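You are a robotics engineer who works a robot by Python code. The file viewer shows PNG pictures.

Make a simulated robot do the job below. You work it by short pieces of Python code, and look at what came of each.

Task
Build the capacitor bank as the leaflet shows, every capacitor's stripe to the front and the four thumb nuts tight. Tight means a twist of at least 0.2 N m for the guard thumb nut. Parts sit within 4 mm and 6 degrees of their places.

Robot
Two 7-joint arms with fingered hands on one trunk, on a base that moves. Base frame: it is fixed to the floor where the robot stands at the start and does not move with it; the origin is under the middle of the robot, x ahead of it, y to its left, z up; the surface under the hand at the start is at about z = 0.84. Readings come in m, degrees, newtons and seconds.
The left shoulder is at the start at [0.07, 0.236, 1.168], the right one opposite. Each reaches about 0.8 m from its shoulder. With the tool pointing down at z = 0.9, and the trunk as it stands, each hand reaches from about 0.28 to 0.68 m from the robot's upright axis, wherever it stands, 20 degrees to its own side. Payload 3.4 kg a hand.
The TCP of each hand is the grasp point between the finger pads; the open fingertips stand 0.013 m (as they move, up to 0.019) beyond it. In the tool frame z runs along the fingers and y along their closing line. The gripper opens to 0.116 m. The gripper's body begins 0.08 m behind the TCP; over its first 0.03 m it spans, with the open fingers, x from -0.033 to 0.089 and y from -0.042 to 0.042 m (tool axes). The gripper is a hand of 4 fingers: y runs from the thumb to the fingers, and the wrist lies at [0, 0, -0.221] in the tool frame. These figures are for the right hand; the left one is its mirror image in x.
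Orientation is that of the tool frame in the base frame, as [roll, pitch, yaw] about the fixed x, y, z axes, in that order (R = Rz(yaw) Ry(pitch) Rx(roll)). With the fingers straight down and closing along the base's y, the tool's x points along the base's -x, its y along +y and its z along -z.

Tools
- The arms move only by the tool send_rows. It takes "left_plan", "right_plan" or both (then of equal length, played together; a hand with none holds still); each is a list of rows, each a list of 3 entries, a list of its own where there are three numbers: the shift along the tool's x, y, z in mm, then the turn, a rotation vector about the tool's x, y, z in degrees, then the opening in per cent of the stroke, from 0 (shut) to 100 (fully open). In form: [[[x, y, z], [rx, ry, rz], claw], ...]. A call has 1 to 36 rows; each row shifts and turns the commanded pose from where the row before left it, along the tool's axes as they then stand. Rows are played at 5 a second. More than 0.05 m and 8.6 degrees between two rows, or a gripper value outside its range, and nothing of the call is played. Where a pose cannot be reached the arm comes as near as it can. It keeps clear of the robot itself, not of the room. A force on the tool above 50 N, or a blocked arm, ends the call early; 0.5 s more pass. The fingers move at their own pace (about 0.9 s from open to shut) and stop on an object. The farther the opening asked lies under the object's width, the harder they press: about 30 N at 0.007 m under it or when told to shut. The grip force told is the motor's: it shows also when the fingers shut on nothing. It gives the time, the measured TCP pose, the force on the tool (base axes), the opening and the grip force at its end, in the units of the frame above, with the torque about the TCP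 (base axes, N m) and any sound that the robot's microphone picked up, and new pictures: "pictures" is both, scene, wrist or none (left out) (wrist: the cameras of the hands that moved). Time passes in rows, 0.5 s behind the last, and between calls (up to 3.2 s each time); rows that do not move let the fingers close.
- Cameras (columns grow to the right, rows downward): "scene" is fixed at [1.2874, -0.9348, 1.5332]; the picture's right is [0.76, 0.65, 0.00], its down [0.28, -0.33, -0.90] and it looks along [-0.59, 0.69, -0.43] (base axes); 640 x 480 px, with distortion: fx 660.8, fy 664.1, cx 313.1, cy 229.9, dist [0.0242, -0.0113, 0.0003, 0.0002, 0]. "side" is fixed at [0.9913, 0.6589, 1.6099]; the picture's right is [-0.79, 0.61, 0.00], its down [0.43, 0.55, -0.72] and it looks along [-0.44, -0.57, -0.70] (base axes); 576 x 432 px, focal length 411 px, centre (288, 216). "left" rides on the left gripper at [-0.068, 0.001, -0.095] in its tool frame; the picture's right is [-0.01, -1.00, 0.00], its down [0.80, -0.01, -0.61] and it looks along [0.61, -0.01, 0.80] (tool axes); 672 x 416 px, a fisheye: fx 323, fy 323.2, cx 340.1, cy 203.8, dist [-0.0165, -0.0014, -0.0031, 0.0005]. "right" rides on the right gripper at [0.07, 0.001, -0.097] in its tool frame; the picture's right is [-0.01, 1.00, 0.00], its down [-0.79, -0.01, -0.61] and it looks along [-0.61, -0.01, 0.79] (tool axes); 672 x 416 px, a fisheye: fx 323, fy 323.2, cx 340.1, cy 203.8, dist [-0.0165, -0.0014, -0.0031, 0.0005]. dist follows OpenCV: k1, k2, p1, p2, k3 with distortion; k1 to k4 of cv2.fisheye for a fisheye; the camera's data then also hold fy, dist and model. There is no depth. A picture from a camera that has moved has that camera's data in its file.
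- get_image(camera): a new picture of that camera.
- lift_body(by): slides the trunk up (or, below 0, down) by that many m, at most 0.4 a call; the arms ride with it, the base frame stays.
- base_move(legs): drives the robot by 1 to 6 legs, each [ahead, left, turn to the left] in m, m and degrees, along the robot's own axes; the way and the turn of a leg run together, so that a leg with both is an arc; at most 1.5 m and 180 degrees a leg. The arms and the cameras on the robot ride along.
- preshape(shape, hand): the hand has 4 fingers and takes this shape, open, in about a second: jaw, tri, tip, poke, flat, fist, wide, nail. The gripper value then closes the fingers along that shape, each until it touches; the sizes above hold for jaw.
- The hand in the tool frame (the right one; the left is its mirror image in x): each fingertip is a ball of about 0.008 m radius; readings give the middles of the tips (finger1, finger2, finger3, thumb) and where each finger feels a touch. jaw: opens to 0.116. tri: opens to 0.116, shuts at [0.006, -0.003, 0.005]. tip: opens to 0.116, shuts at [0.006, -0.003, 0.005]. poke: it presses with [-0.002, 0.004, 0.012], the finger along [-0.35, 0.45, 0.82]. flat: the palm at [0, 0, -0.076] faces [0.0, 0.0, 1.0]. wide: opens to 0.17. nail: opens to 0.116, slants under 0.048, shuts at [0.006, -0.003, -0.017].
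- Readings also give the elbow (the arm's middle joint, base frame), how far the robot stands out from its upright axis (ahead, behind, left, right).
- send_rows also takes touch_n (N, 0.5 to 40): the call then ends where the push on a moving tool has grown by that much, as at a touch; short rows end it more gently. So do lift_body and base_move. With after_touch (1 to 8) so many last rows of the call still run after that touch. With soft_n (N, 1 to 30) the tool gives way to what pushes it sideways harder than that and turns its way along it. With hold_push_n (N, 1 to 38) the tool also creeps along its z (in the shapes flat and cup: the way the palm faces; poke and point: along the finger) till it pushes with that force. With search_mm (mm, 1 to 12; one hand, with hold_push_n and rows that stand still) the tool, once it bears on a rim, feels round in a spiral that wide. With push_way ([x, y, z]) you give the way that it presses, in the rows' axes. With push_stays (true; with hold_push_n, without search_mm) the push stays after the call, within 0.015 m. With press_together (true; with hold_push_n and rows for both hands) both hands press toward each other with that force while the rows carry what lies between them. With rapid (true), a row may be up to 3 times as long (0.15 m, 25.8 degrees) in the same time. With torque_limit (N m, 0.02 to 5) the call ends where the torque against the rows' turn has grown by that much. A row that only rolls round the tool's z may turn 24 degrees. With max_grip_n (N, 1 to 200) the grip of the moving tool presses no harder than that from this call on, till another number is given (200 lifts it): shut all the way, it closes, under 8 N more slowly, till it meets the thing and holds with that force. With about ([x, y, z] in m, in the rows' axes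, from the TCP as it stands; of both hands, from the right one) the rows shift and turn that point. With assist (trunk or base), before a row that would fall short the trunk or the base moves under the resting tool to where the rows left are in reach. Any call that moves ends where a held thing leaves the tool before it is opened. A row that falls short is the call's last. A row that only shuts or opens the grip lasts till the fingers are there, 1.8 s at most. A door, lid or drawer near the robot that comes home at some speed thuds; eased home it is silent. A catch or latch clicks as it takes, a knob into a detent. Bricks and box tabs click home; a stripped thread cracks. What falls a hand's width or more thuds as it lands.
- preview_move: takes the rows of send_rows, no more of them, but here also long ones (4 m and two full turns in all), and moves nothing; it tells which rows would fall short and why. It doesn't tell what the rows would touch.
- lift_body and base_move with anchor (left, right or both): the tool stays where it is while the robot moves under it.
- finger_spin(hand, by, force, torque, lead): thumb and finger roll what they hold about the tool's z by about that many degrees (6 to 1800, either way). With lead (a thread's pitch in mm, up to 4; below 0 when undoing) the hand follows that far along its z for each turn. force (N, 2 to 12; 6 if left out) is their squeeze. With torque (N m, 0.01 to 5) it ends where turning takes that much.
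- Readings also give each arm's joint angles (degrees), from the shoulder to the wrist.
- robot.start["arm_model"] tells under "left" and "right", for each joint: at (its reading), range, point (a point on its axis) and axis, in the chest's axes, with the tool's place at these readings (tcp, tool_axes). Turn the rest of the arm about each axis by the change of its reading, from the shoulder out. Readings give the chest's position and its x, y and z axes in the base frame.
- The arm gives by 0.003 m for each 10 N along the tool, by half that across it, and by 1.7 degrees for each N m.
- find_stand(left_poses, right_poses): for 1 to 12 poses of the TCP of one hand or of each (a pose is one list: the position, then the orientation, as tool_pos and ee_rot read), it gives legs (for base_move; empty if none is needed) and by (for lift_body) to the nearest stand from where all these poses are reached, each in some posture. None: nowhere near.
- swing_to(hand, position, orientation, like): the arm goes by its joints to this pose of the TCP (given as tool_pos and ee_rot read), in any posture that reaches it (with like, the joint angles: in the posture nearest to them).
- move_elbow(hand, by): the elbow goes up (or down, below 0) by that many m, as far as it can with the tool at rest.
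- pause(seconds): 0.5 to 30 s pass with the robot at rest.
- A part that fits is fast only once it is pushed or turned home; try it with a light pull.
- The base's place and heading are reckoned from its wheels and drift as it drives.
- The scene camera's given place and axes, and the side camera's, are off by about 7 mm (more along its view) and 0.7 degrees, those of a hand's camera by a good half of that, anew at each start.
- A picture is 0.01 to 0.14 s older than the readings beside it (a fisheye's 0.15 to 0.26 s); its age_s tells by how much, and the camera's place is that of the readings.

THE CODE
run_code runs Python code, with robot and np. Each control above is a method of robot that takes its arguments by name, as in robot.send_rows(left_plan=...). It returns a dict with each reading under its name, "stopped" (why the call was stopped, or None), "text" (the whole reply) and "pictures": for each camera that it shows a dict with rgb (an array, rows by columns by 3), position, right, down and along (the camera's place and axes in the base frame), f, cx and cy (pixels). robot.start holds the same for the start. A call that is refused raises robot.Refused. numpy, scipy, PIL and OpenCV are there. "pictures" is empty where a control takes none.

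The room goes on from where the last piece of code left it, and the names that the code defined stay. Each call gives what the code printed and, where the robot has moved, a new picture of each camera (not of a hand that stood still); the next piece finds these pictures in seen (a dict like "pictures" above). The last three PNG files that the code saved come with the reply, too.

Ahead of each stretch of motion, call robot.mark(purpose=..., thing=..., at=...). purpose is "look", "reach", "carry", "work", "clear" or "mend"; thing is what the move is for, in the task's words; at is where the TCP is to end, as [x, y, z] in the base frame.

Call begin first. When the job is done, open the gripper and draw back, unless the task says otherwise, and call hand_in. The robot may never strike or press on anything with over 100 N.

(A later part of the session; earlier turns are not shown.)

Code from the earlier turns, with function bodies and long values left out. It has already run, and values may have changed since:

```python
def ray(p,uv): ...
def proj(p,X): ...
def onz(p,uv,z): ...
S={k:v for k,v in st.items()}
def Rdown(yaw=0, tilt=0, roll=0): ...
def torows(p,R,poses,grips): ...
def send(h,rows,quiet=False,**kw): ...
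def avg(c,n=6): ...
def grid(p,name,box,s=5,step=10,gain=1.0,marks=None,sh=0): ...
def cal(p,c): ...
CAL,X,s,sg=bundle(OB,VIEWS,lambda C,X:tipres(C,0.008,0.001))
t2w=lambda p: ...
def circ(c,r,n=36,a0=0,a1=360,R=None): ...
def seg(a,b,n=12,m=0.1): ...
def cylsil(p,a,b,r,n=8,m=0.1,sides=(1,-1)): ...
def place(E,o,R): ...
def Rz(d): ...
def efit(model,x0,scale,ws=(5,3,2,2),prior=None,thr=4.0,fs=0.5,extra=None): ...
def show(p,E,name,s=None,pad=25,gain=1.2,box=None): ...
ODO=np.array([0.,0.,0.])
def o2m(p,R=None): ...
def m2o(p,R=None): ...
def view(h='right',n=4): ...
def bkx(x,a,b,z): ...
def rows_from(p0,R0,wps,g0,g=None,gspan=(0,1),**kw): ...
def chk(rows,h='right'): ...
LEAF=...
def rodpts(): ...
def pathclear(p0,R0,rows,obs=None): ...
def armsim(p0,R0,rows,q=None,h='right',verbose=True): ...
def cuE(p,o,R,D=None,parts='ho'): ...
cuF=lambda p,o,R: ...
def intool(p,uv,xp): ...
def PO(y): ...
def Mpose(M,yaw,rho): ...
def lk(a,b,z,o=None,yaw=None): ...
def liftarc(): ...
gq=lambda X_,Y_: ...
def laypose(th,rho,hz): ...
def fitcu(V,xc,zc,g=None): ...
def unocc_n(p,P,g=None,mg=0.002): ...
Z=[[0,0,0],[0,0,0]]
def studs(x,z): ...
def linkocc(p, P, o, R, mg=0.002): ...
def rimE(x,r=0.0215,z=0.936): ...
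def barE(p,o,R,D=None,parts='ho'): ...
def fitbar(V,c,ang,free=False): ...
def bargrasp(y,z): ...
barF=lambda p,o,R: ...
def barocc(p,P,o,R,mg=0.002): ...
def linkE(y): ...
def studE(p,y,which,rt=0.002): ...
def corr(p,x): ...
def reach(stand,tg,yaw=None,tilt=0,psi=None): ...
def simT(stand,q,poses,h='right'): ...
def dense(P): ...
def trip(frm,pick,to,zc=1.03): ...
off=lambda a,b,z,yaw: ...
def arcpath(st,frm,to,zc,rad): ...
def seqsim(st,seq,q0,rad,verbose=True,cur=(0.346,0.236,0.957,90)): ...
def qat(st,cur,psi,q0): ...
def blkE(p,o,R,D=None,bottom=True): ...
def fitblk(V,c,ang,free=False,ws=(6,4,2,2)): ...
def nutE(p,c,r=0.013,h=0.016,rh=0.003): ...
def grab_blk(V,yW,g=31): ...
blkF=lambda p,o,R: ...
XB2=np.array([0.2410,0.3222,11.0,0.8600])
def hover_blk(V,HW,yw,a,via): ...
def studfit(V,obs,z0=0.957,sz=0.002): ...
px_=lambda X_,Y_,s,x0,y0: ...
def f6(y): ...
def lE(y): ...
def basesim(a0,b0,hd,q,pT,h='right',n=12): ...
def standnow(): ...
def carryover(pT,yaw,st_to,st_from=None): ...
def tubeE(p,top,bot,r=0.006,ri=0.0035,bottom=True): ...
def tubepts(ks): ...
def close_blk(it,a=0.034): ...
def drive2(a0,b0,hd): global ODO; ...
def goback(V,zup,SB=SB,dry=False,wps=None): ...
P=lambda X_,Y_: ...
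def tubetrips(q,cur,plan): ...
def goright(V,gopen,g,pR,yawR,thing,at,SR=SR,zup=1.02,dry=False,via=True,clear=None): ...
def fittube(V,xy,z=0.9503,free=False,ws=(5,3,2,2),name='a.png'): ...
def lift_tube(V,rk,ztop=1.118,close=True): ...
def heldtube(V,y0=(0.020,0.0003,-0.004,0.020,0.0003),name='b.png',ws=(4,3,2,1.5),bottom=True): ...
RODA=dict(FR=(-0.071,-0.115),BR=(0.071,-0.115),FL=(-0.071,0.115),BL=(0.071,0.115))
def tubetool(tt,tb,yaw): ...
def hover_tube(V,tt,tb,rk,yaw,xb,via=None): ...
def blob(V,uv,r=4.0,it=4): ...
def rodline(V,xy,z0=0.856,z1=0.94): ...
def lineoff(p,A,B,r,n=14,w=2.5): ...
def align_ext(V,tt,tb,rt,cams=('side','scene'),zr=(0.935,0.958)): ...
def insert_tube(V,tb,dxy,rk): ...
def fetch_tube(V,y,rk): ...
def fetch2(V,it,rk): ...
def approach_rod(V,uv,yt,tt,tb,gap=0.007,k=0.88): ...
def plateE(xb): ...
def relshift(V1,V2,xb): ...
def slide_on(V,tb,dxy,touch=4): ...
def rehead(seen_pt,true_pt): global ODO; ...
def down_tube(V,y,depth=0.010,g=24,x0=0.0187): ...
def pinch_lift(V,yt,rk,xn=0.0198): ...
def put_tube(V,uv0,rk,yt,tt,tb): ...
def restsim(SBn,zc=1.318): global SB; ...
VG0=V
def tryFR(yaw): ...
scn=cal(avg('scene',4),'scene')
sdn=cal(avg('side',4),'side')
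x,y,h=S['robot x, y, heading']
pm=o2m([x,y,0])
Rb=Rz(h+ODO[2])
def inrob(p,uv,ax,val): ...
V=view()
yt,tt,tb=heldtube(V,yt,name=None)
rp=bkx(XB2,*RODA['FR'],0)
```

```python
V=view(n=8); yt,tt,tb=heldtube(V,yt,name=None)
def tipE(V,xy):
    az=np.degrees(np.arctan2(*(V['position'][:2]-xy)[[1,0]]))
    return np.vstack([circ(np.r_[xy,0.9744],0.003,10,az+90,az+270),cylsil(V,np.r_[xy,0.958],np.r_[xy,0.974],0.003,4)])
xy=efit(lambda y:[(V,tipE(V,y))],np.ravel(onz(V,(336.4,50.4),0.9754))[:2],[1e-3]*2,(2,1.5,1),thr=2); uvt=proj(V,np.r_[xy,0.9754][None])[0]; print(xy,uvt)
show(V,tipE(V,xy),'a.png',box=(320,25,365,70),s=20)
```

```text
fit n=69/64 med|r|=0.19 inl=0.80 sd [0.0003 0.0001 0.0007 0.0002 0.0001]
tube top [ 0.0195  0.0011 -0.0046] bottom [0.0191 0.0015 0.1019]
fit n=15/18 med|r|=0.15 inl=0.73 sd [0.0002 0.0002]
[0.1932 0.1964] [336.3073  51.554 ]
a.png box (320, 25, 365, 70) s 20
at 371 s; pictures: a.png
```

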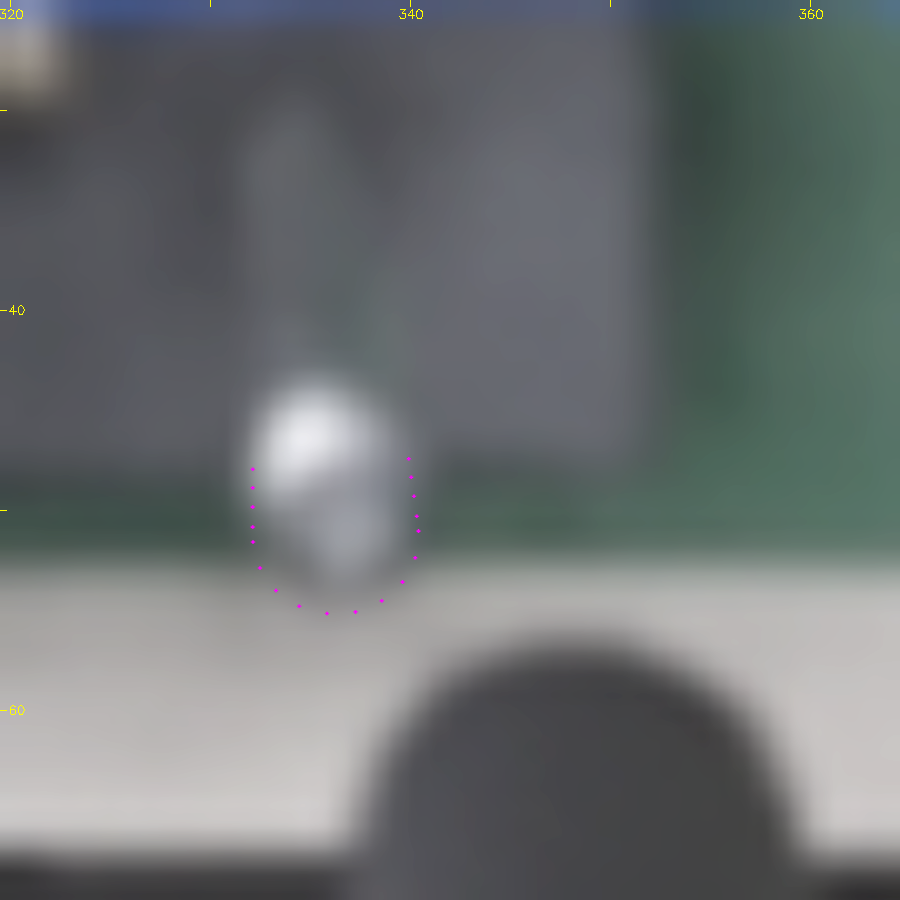

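```python
uvt=np.array([336.5,51.4]); rt0=np.ravel(onz(V,uvt,0.9754)); xb=XB2+np.r_[(rt0-bkx(XB2,*RODA['FR'],0))[:2],0,0]
pc=Rz(-xb[2]).apply(np.ravel(onz(V,(351.7,47.6),0.852))-np.r_[xb[:2],0]); print('plate corner',pc); PA,PB=abs(pc[0]),abs(pc[1])
_plateE=plateE
def plateE(xb):
    L=[]
    for s_ in(-1,1):
        L+=[seg([-PA,s_*PB,0.852],[PA,s_*PB,0.852],36,0.02),seg([s_*PA,-PB,0.852],[s_*PA,PB,0.852],36,0.02)]
        for a in(0.037,0.055): L.append(seg([s_*a,-0.13,0.943],[s_*a,-0.088,0.943],8,0.05))
        for b in(-0.07,0.07): L.append(circ([s_*0.046,b,0.943],0.0051,10))
    return np.vstack([_plateE(xb),place(np.vstack(L),np.r_[xb[:2],0],Rz(xb[2]))])
def put_tube(V,uv,rk,yt,tt,tb):
    rows=torows(V['tp'],V['tR'],[(V['tp']-[0,0,z],V['tR']) for z in np.linspace(0.02,0.162,8)],[0]*8); chk(rows); pathclear(V['tp'],V['tR'],rows,dict(leaf=LEAF)); ac,_=armsim(V['tp'],V['tR'],rows); assert ac>0.02
    V1=V; rt0=np.ravel(onz(V,uv,0.9754)); xb=XB2+np.r_[(rt0-bkx(XB2,*RODA[rk],0))[:2],0,0]
    V,rt,yt,tt,tb=approach_rod(V,uv,yt,tt,tb,k=0.92)
    sh_=relshift(V1,V,xb); bw=V['tp']+V['tR'].apply(tb); d=(rt+sh_-bw); print('shift',sh_,'d',d)
    grid(V,'a.png',(260,0,420,120),s=7,marks=proj(V,np.array([rt+sh_,np.r_[(rt+sh_)[:2],0.852],bw])))
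    r=None
    if np.linalg.norm(d[:2])<0.0025 and np.linalg.norm(sh_[:2])<0.003:
        r=insert_tube(V,tb,d[:2]*0.95,rk); V=view(); grid(V,'b.png',(200,0,500,240),s=4)
    return V,rt0,r,tb,d
V,rt0,r,tb,d=put_tube(V,uvt,'FR',yt,tt,tb)
```

```text
plate corner [-0.0897 -0.1331  0.852 ]
clearance mm,row,sphere {'leaf': (90, 7, 21)}
arm clearance mm 61 row 7 Dmax 0.311 q end [  71.   12. -111.  127.   61.  -83.  -99.] psi -10 elbow [0.4981 0.0892 1.2255]
rod [0.1934 0.1963 0.9754] tube [0.1912 0.1892 1.0113] rod-tube in tool [ 0.0035 -0.0074  0.0357]
t 372.6 stopped None
right pos [0.172, 0.2075, 1.0827] rot [178.7, 0.1, 13.0] F [0.2, 0.0, -0.6] T [-0.01, 0.01, 0.02] w 0.0046 gf 8.2 q [81.4, 12.0, -88.8, 133.7, 84.6, -95.4, -96.4] elb [0.4729, 0.2147, 1.2773]
  > right joints allow a turn about the tool's z of: [90.0, -70.0]
fit n=65/64 med|r|=0.15 inl=0.86 sd [0.0004 0.0001 0.0008 0.0002 0.0001]
tube top [ 0.0192  0.0011 -0.004 ] bottom [0.0191 0.0017 0.1025]
[0.1907 0.198  0.98  ] rod-tube in tool [0.0023 0.0021 0.0046]
fit n=127/136 med|r|=0.34 inl=0.78 sd [0.0001 0.0002 0.0005]
shift [0.0003 0.0005 0.0002] d [ 0.0029 -0.0013 -0.0044]
at 373 s; pictures: scene, right, side, a.png
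```

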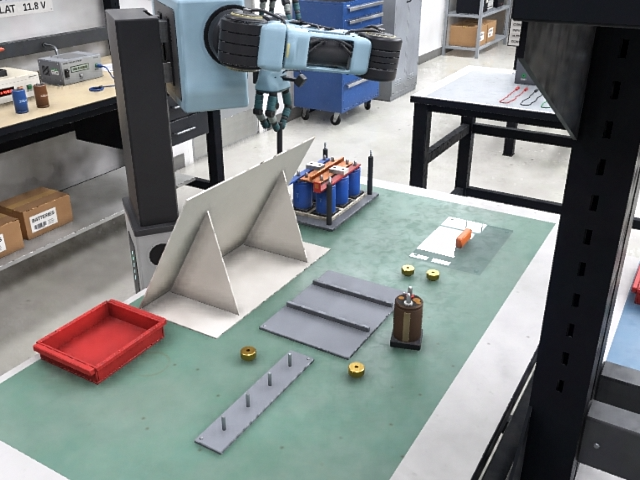

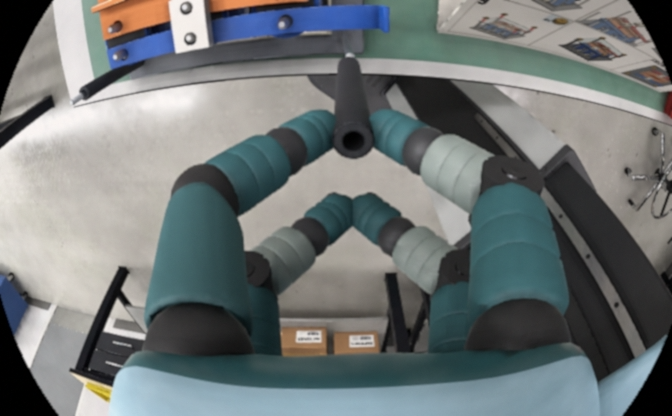

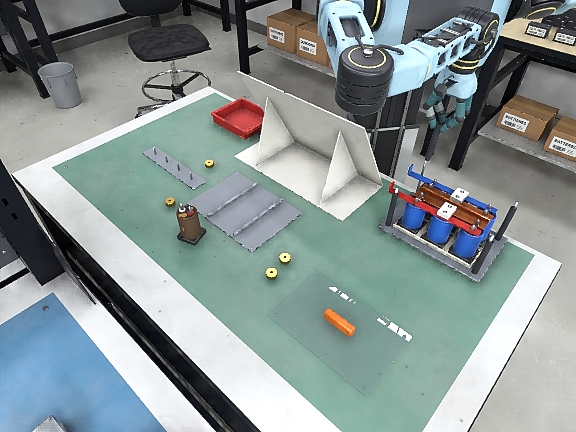

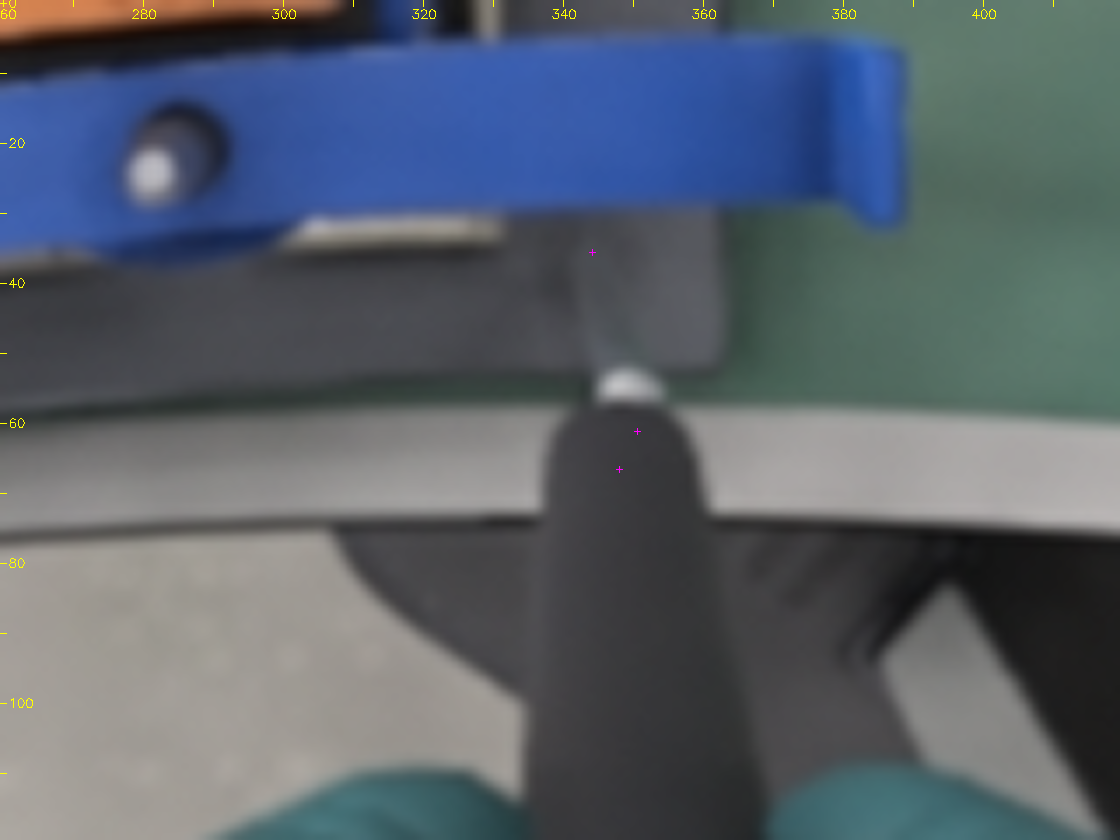

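```python
rt=V['tp']+V['tR'].apply(tb)+d; V1=V
r=send('right',torows(V['tp'],V['tR'],[(V['tp']+[d[0]*0.85,d[1]*0.85,-0.0005],V['tR'])],[0]))
V=view(); yt,tt,tb=heldtube(V,yt,name=None); sh_=relshift(V1,V,xb); bw=V['tp']+V['tR'].apply(tb); d=rt+sh_-bw; print(sh_,d)
grid(V,'a.png',(260,0,420,120),s=7,marks=proj(V,np.array([rt+sh_,np.r_[(rt+sh_)[:2],0.852],bw])))
if np.linalg.norm(d[:2])<0.0018:
    r=insert_tube(V,tb,d[:2]*0.8,'FR'); V=view(); grid(V,'b.png',(200,0,500,240),s=4)
```

```text
t 373.1 stopped None
right pos [0.1754, 0.206, 1.0807] rot [178.7, 0.1, 13.0] F [-0.1, 0.2, -0.3] T [0.01, 0.0, 0.02] w 0.0046 gf 8.1 q [81.3, 12.7, -88.8, 134.3, 84.6, -95.3, -96.6] elb [0.4804, 0.2139, 1.2754]
  > right joints allow a turn about the tool's z of: [90.0, -70.0]
fit n=69/64 med|r|=0.23 inl=0.81 sd [0.0005 0.0001 0.0009 0.0003 0.0001]
tube top [ 0.0187  0.0012 -0.0031] bottom [0.0189 0.0019 0.1034]
fit n=133/134 med|r|=0.18 inl=0.82 sd [0.0001 0.0002 0.0004]
[ 0.0024 -0.0009  0.0018] [ 0.0015 -0.0008 -0.0031]
t 374.9 stopped stopped in row 6 (right hand): the force on the tool changed by as much as was asked; the commanded pose now lies on the row's line, as far along as the tool got
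right pos [0.1764, 0.2067, 1.0764] rot [178.7, 0.0, 13.0] F [0.0, 0.2, 0.3] T [-0.05, -0.03, -0.01] w 0.0049 gf 7.6 q [80.9, 13.1, -89.7, 134.4, 83.6, -94.9, -96.8] elb [0.4792, 0.2109, 1.2735]
  > right joints allow a turn about the tool's z of: [90.0, -70.0]
  > stopped in row 6 (right hand): the force on the tool changed by as much as was asked; the commanded pose now lies on the row's line, as far along as the tool got
sank 4.3 of 128.6
at 375 s; pictures: scene, right, side, a.png, b.png
```

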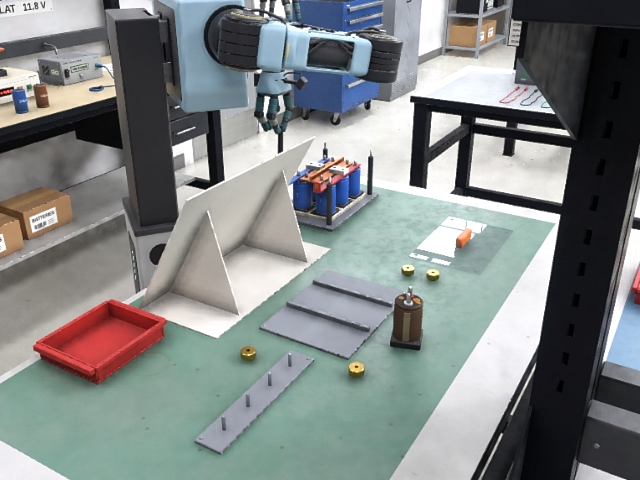

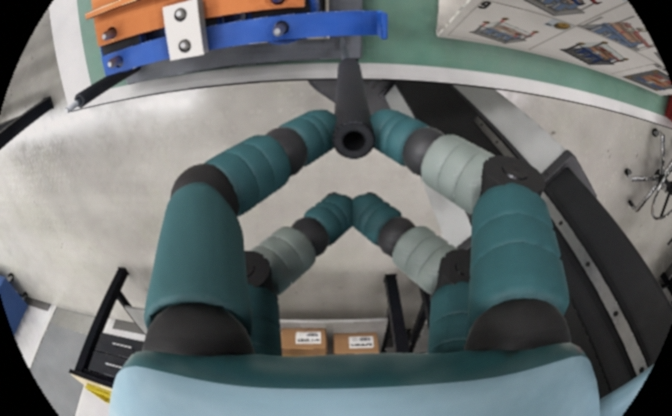

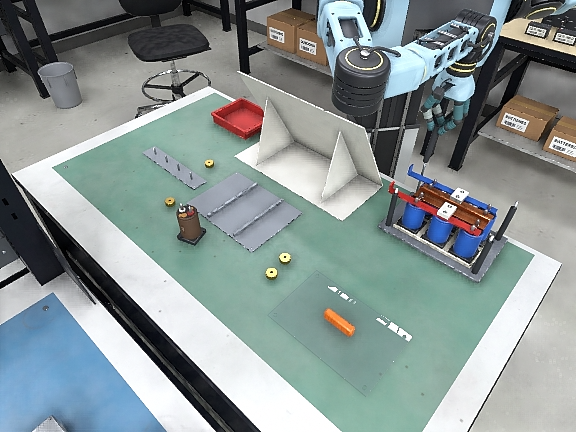

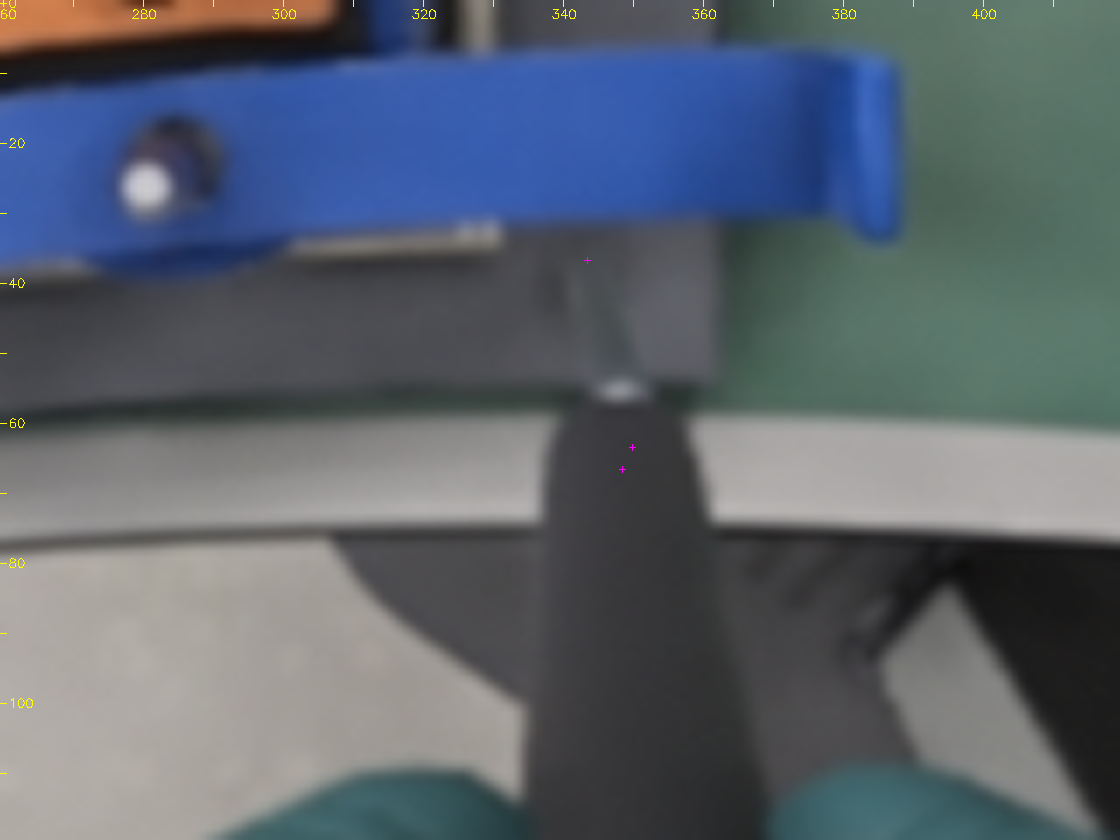

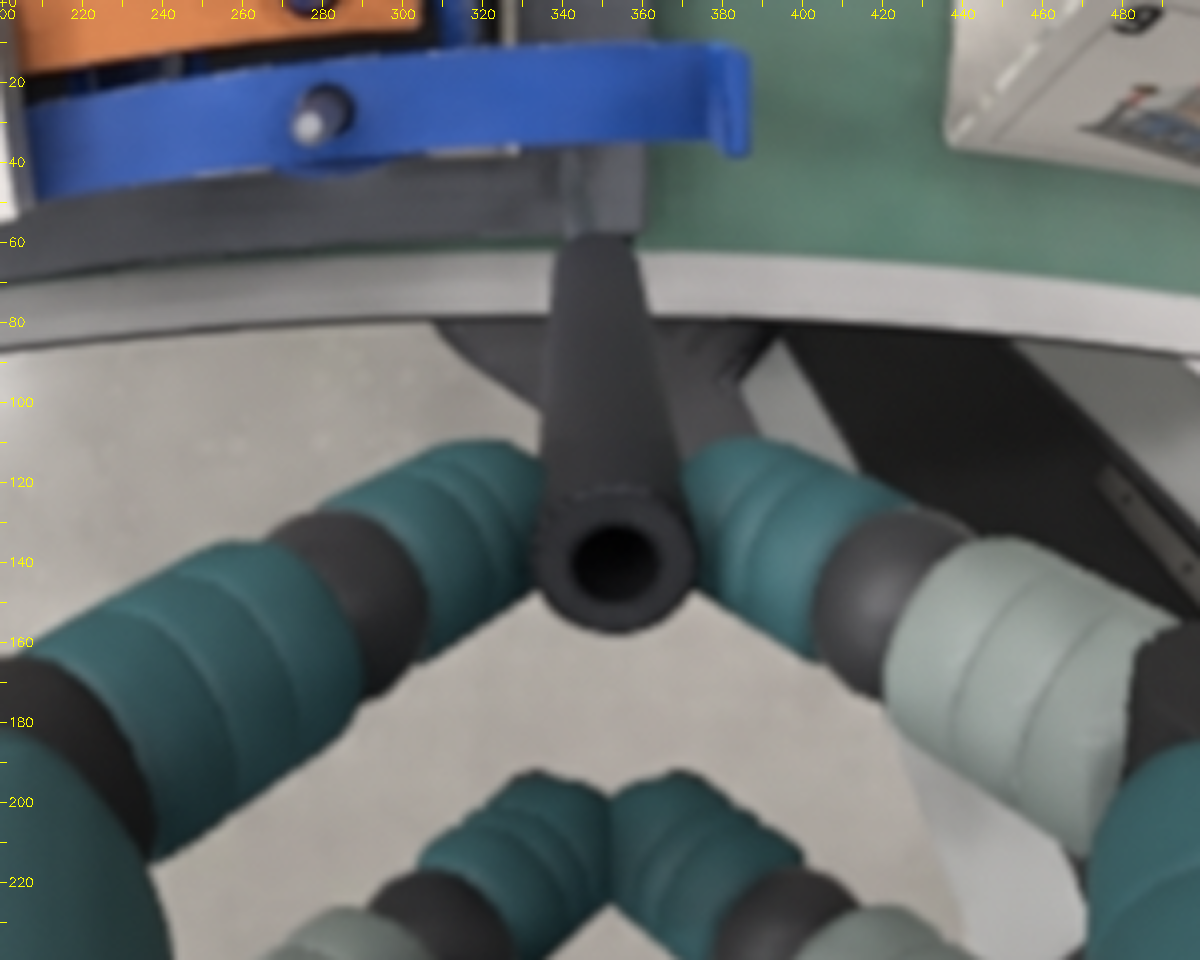

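```python
VF1=V1; rtF=rt.copy()
V=view(n=8); yt,tt,tb=heldtube(V,(0.0194,0.0011,-0.0046,0.019,0.0015),name='b.png'); sh_=relshift(VF1,V,xb); bw=V['tp']+V['tR'].apply(tb); d=rtF+sh_-bw; print(sh_,d,'tool',V['tR'].inv().apply(d))
rt=rtF+sh_
sdn=cal(avg('side',8),'side'); c=proj(sdn,rt[None])[0].astype(int); grid(sdn,'a.png',(c[0]-25,c[1]-30,c[0]+25,c[1]+30),s=14,marks=proj(sdn,np.array([rt,bw])),gain=1.5)
grid(V,'c.png',(310,10,390,90),s=12,gain=1.8,marks=proj(V,np.array([rt,np.r_[rt[:2],0.852],np.r_[rt[:2],0.96],bw])))
```

```text
fit n=66/64 med|r|=0.18 inl=0.85 sd [0.0004 0.0001 0.0007 0.0002 0.0001]
tube top [ 0.0194  0.0012 -0.0043] bottom [0.0185 0.0019 0.1021]
b.png box (310, 32, 395, 183) s 5.960264900662252
fit n=119/134 med|r|=0.22 inl=0.82 sd [0.0001 0.0002 0.0006]
[0.0003 0.001  0.0012] [-0.001   0.0007  0.0009] tool [-0.0009 -0.0008 -0.001 ]
at 375 s; pictures: b.png, a.png, c.png
```

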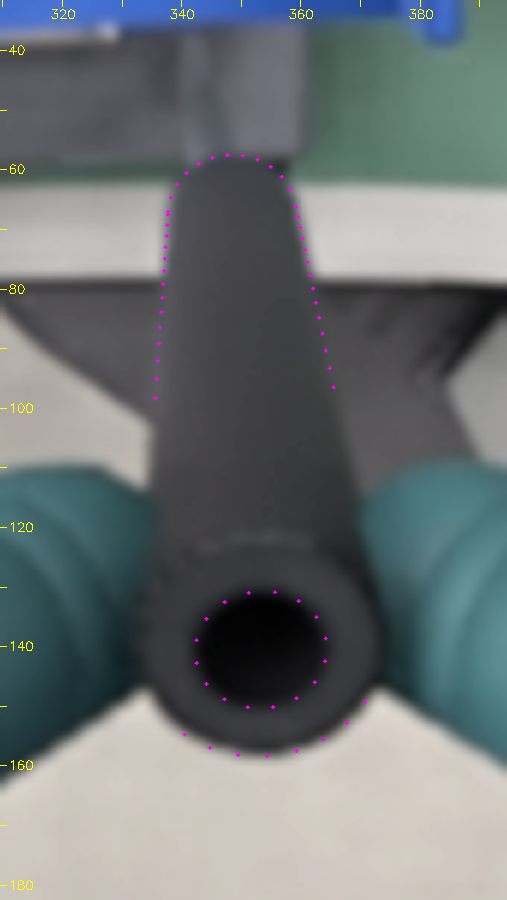

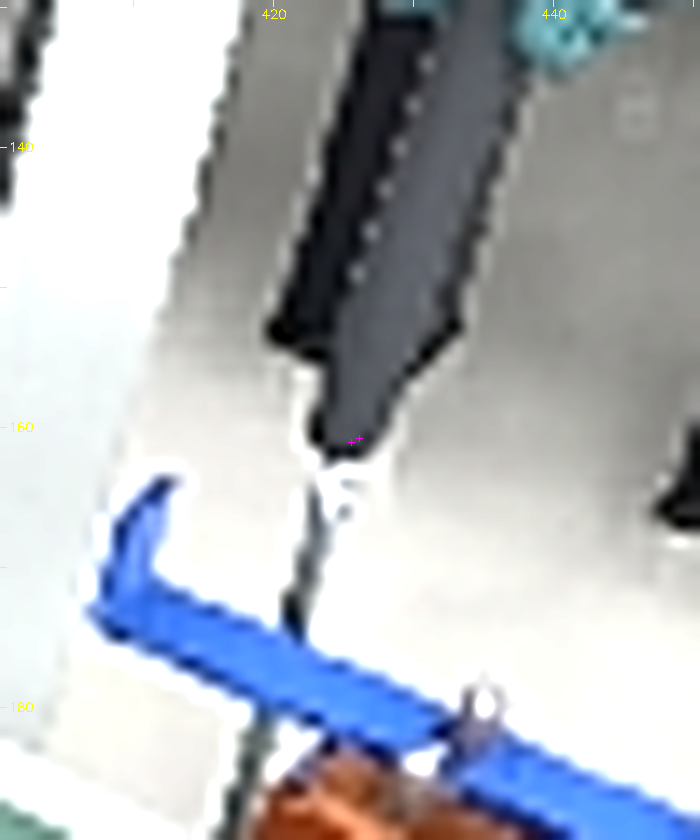

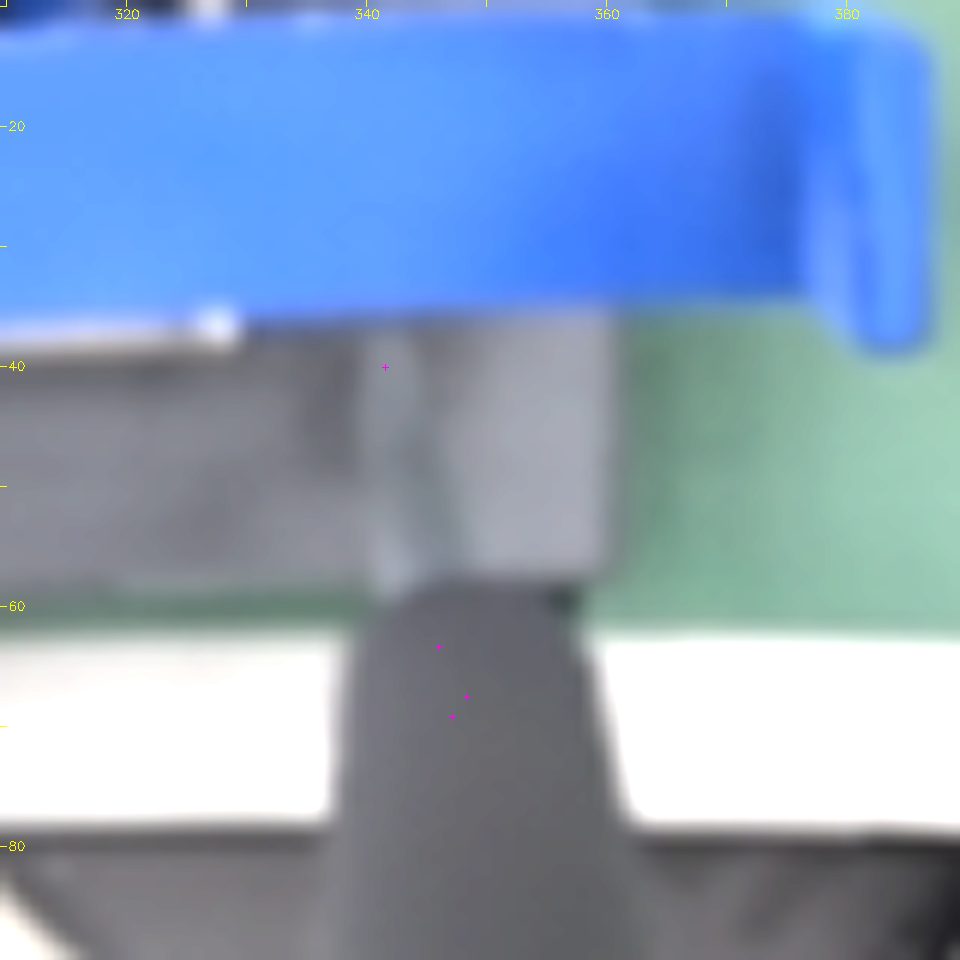

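```python
robot.mark(purpose='carry',thing='black tube',at=[float(v) for v in m2o(V['tp']-[0,0,0.122])])
tot=bw[2]-0.852+0.001; zs=[-0.0015,-0.001,0.001,0.003,0.005,0.008,0.012]+list(np.linspace(0.012,tot,15)[1:]); z1=S['right_tool_pos'][2]
r=send('right',torows(V['tp'],V['tR'],[(V['tp']+[d[0],d[1],-z],V['tR']) for z in zs],[0]*len(zs)),touch_n=3); print('sank',z1-S['right_tool_pos'][2],tot)
V=view(); grid(V,'b.png',(200,0,500,240),s=4)
```

```text
t 379.2 stopped stopped in row 15 (right hand): the force on the tool changed by as much as was asked; the commanded pose now lies on the row's line, as far along as the tool got
right pos [0.1767, 0.2058, 1.0144] rot [178.6, 0.1, 12.9] F [-0.2, -2.3, -2.5] T [0.0, 0.05, -0.04] w 0.0054 gf 7.8 q [76.3, 13.7, -99.7, 131.8, 72.7, -89.4, -98.4] elb [0.4835, 0.2045, 1.2488]
  > right joints allow a turn about the tool's z of: [280.0, -70.0]
  > stopped in row 15 (right hand): the force on the tool changed by as much as was asked; the commanded pose now lies on the row's line, as far along as the tool got
sank 0.062000000000000055 0.12485396017669903
at 379 s; pictures: scene, right, side, b.png
```

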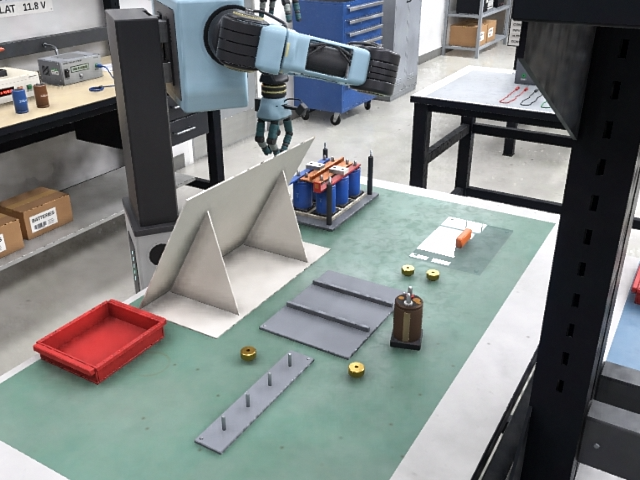

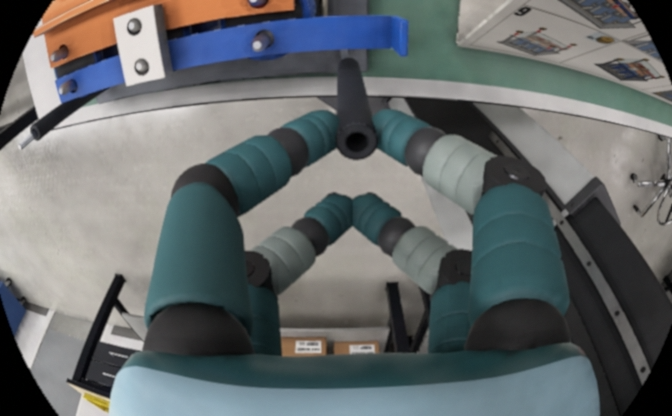

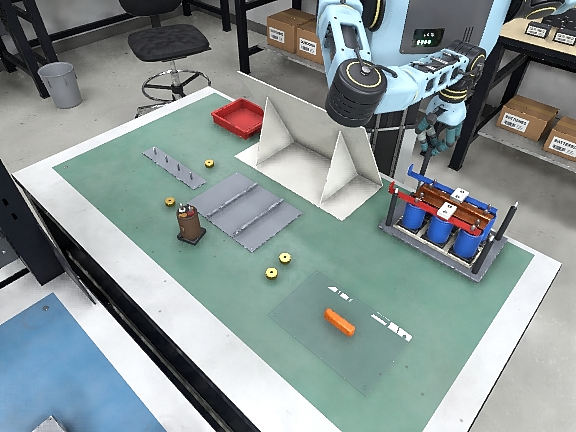

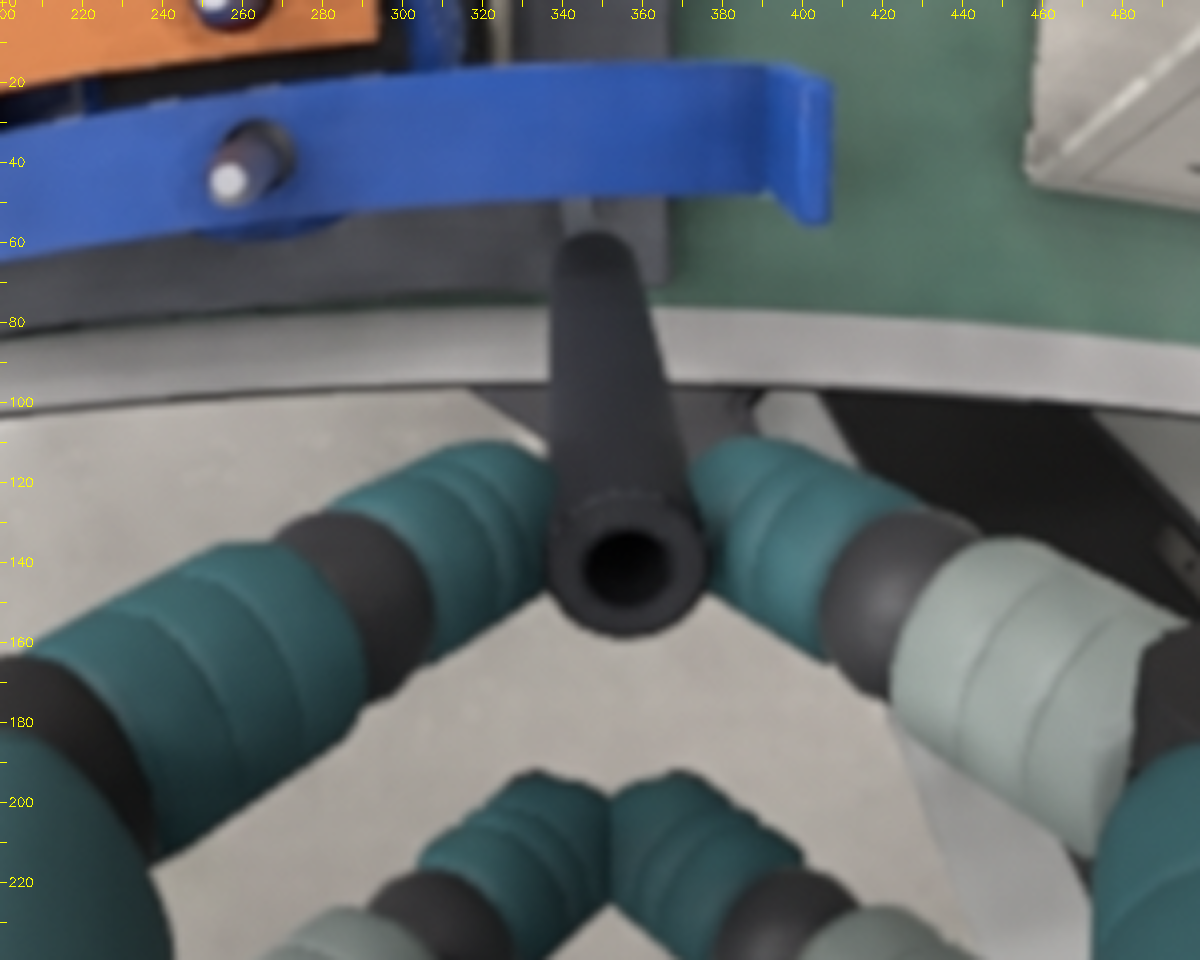

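```python
r=slide_on(V,tb,[0.0,-0.002])
V=view(); grid(V,'b.png',(200,0,500,240),s=4)
# the guard, from the picture taken on the way
grid(VG0,'a.png',(200,0,460,240),s=4,gain=1.3,marks=proj(VG0,np.array([X[k] for k in('GFR','GFL','GBR','GBL')])))
```

```text
t 382.2 stopped None
right pos [0.1769, 0.2035, 0.9521] rot [178.7, 0.0, 13.0] F [-2.4, 0.4, 0.3] T [0.03, 0.0, 0.04] w 0.0055 gf 8.2 q [71.3, 13.6, -109.0, 126.8, 62.5, -83.3, -100.0] elb [0.4796, 0.1966, 1.2246]
  > right joints allow a turn about the tool's z of: [300.0, -80.0]
sank 62.3 of 61.6
at 382 s; pictures: scene, right, side, b.png, a.png
```

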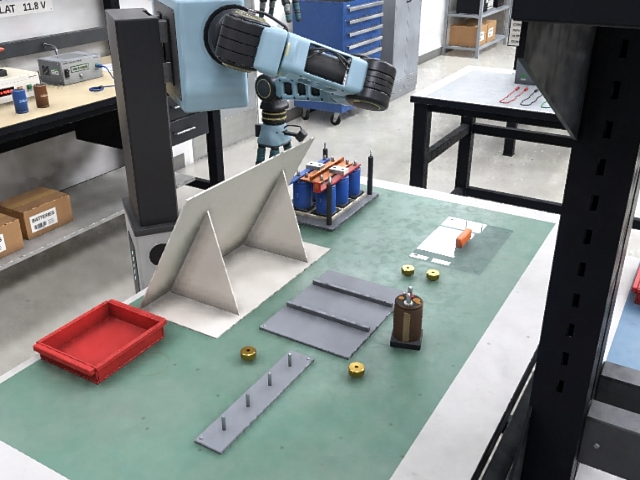

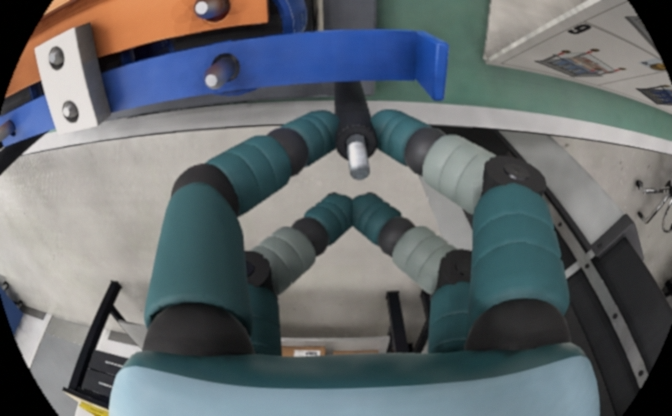

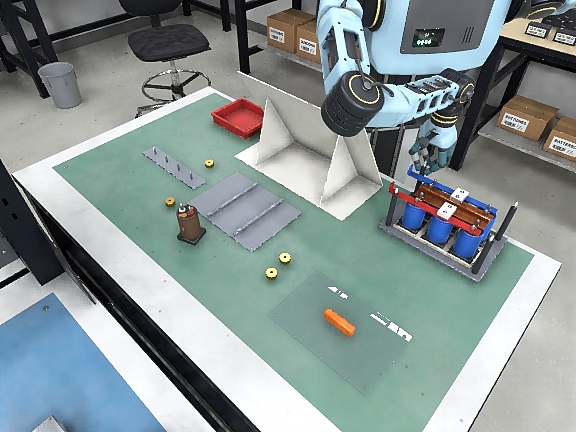

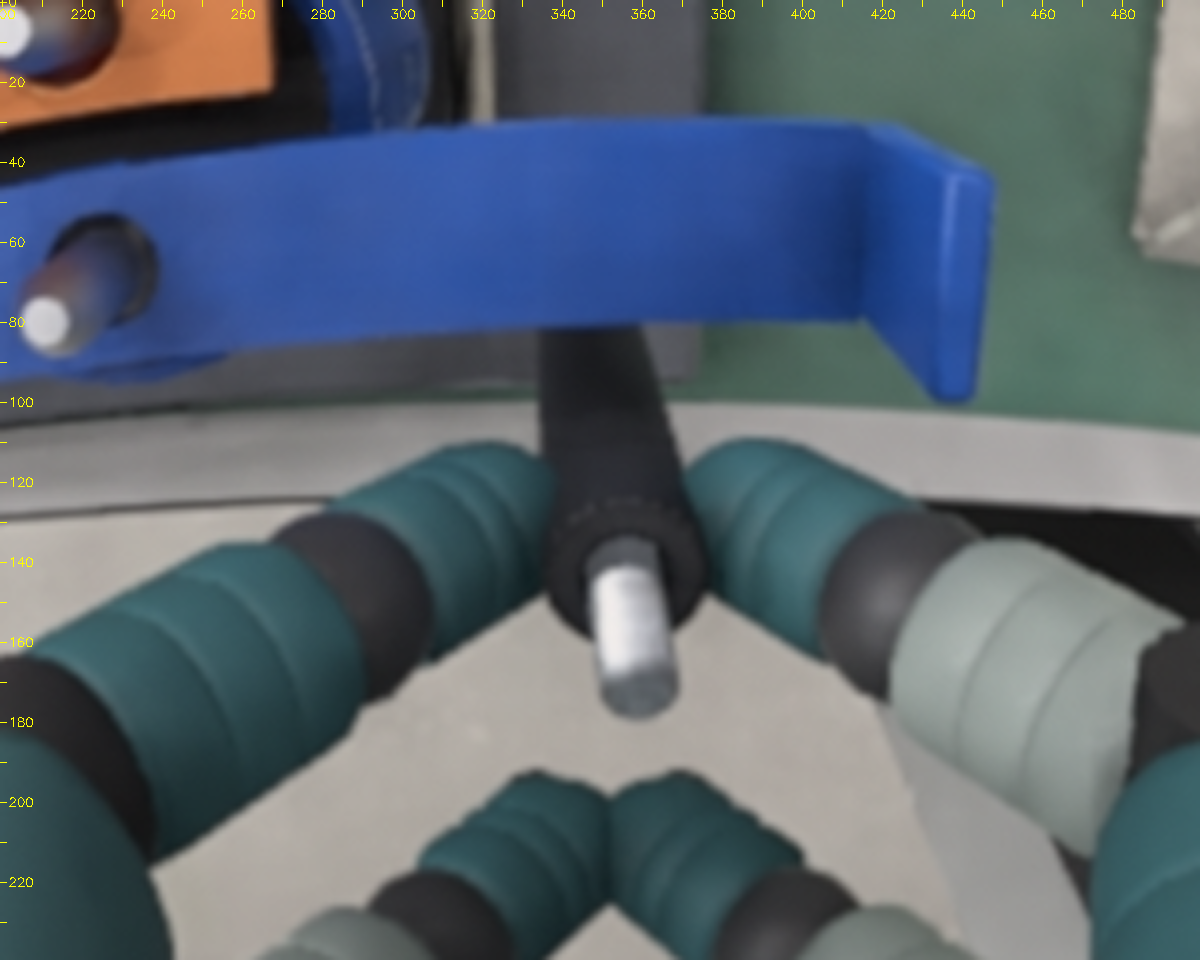

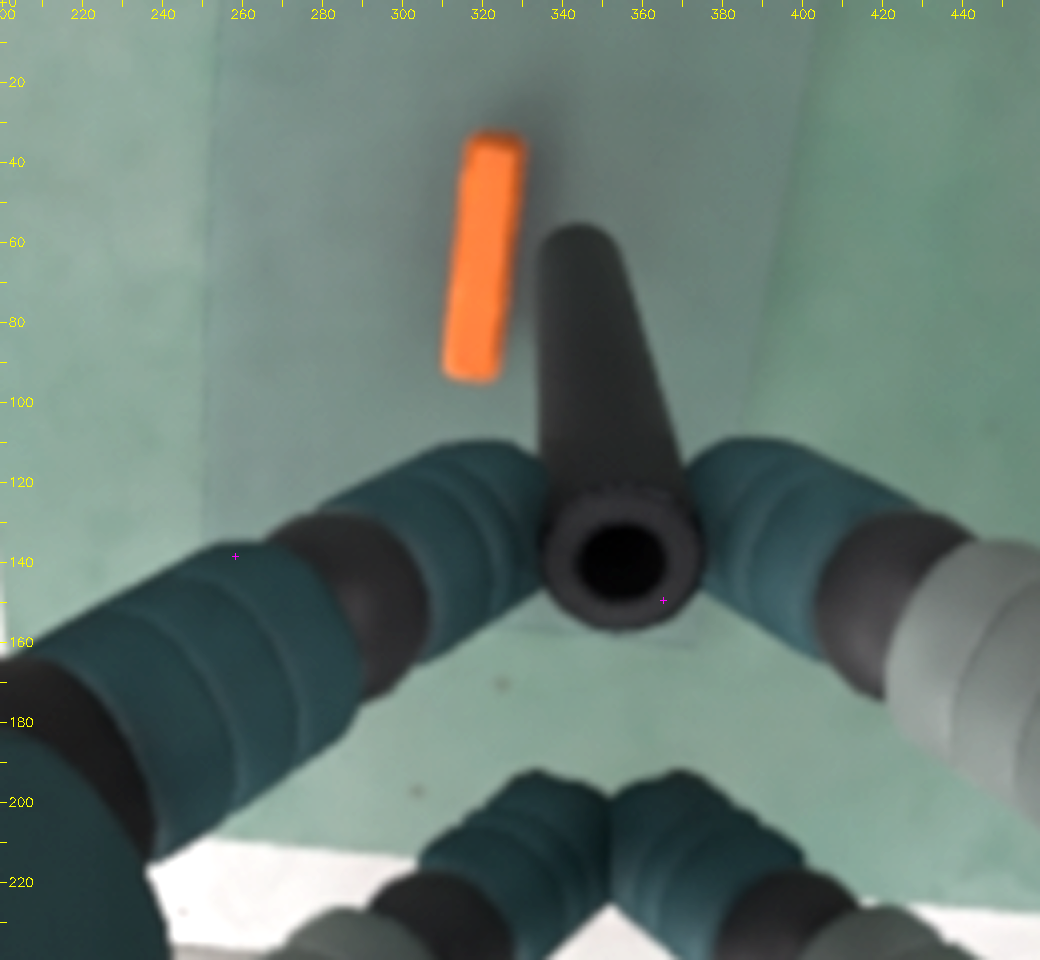

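```python
GH=np.array([X[k] for k in('GFR','GFL','GBR','GBL')]); cG=GH.mean(0); u=(GH[1]-GH[0]+GH[3]-GH[2]); aG=np.degrees(np.arctan2(u[1],u[0])); print(cG,aG)
tp=np.r_[cG[:2],0.905]; tR=Rdown(aG)
wps=[(np.r_[V['tp'][:2],1.022],V['tR'],0.025),(t2w([0.45,0.24,1.025]),Rdown(11.3+128),0.10),(np.r_[tp[:2],0.97],tR,0.05),(tp,tR)]
rows=rows_from(V['tp'],V['tR'],wps,21,28,(0.4,0.8),w=8.2); chk(rows); cl=pathclear(V['tp'],V['tR'],rows,dict(leaf=LEAF,rods=rodpts())); ac,q=armsim(V['tp'],V['tR'],rows+[[[0,0,45],[0,0,0],28]]); print(len(rows))
assert cl['leaf'][0]>20 and ac>0.03
robot.mark(purpose='clear',thing='black tube',at=[float(v) for v in m2o(np.r_[V['tp'][:2],1.02])]); send('right',[Z+[21]],quiet=True)
robot.mark(purpose='reach',thing='guard',at=[float(v) for v in m2o(np.r_[cG[:2],0.86])])
r=send('right',rows)
V=view(n=8); grid(V,'a.png',(100,0,600,350),s=2.5,gain=1.2,marks=proj(V,GH))
```

```text
[0.627  0.3579 0.8437] 99.85899291337395
clearance mm,row,sphere {'leaf': (85, 4, 21), 'rods': (11, 0, 18)}
arm clearance mm 71 row 0 Dmax 0.540 q end [  65.   38.  -92.   54.   84.  -64. -109.] psi 6 elbow [ 0.5616 -0.0163  1.2157]
17
t 387.6 stopped None
right pos [0.6218, 0.384, 0.9073] rot [-179.6, 0.2, -78.5] F [0.2, -0.5, -0.1] T [-0.02, 0.03, 0.0] w 0.0322 gf 0.1 q [68.8, 42.8, -90.6, 62.3, 82.6, -69.1, -105.5] elb [0.5702, 0.0987, 1.2378]
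  > right joints allow a turn about the tool's z of: [280.0, -60.0]
at 388 s; pictures: scene, right, side, a.png
```

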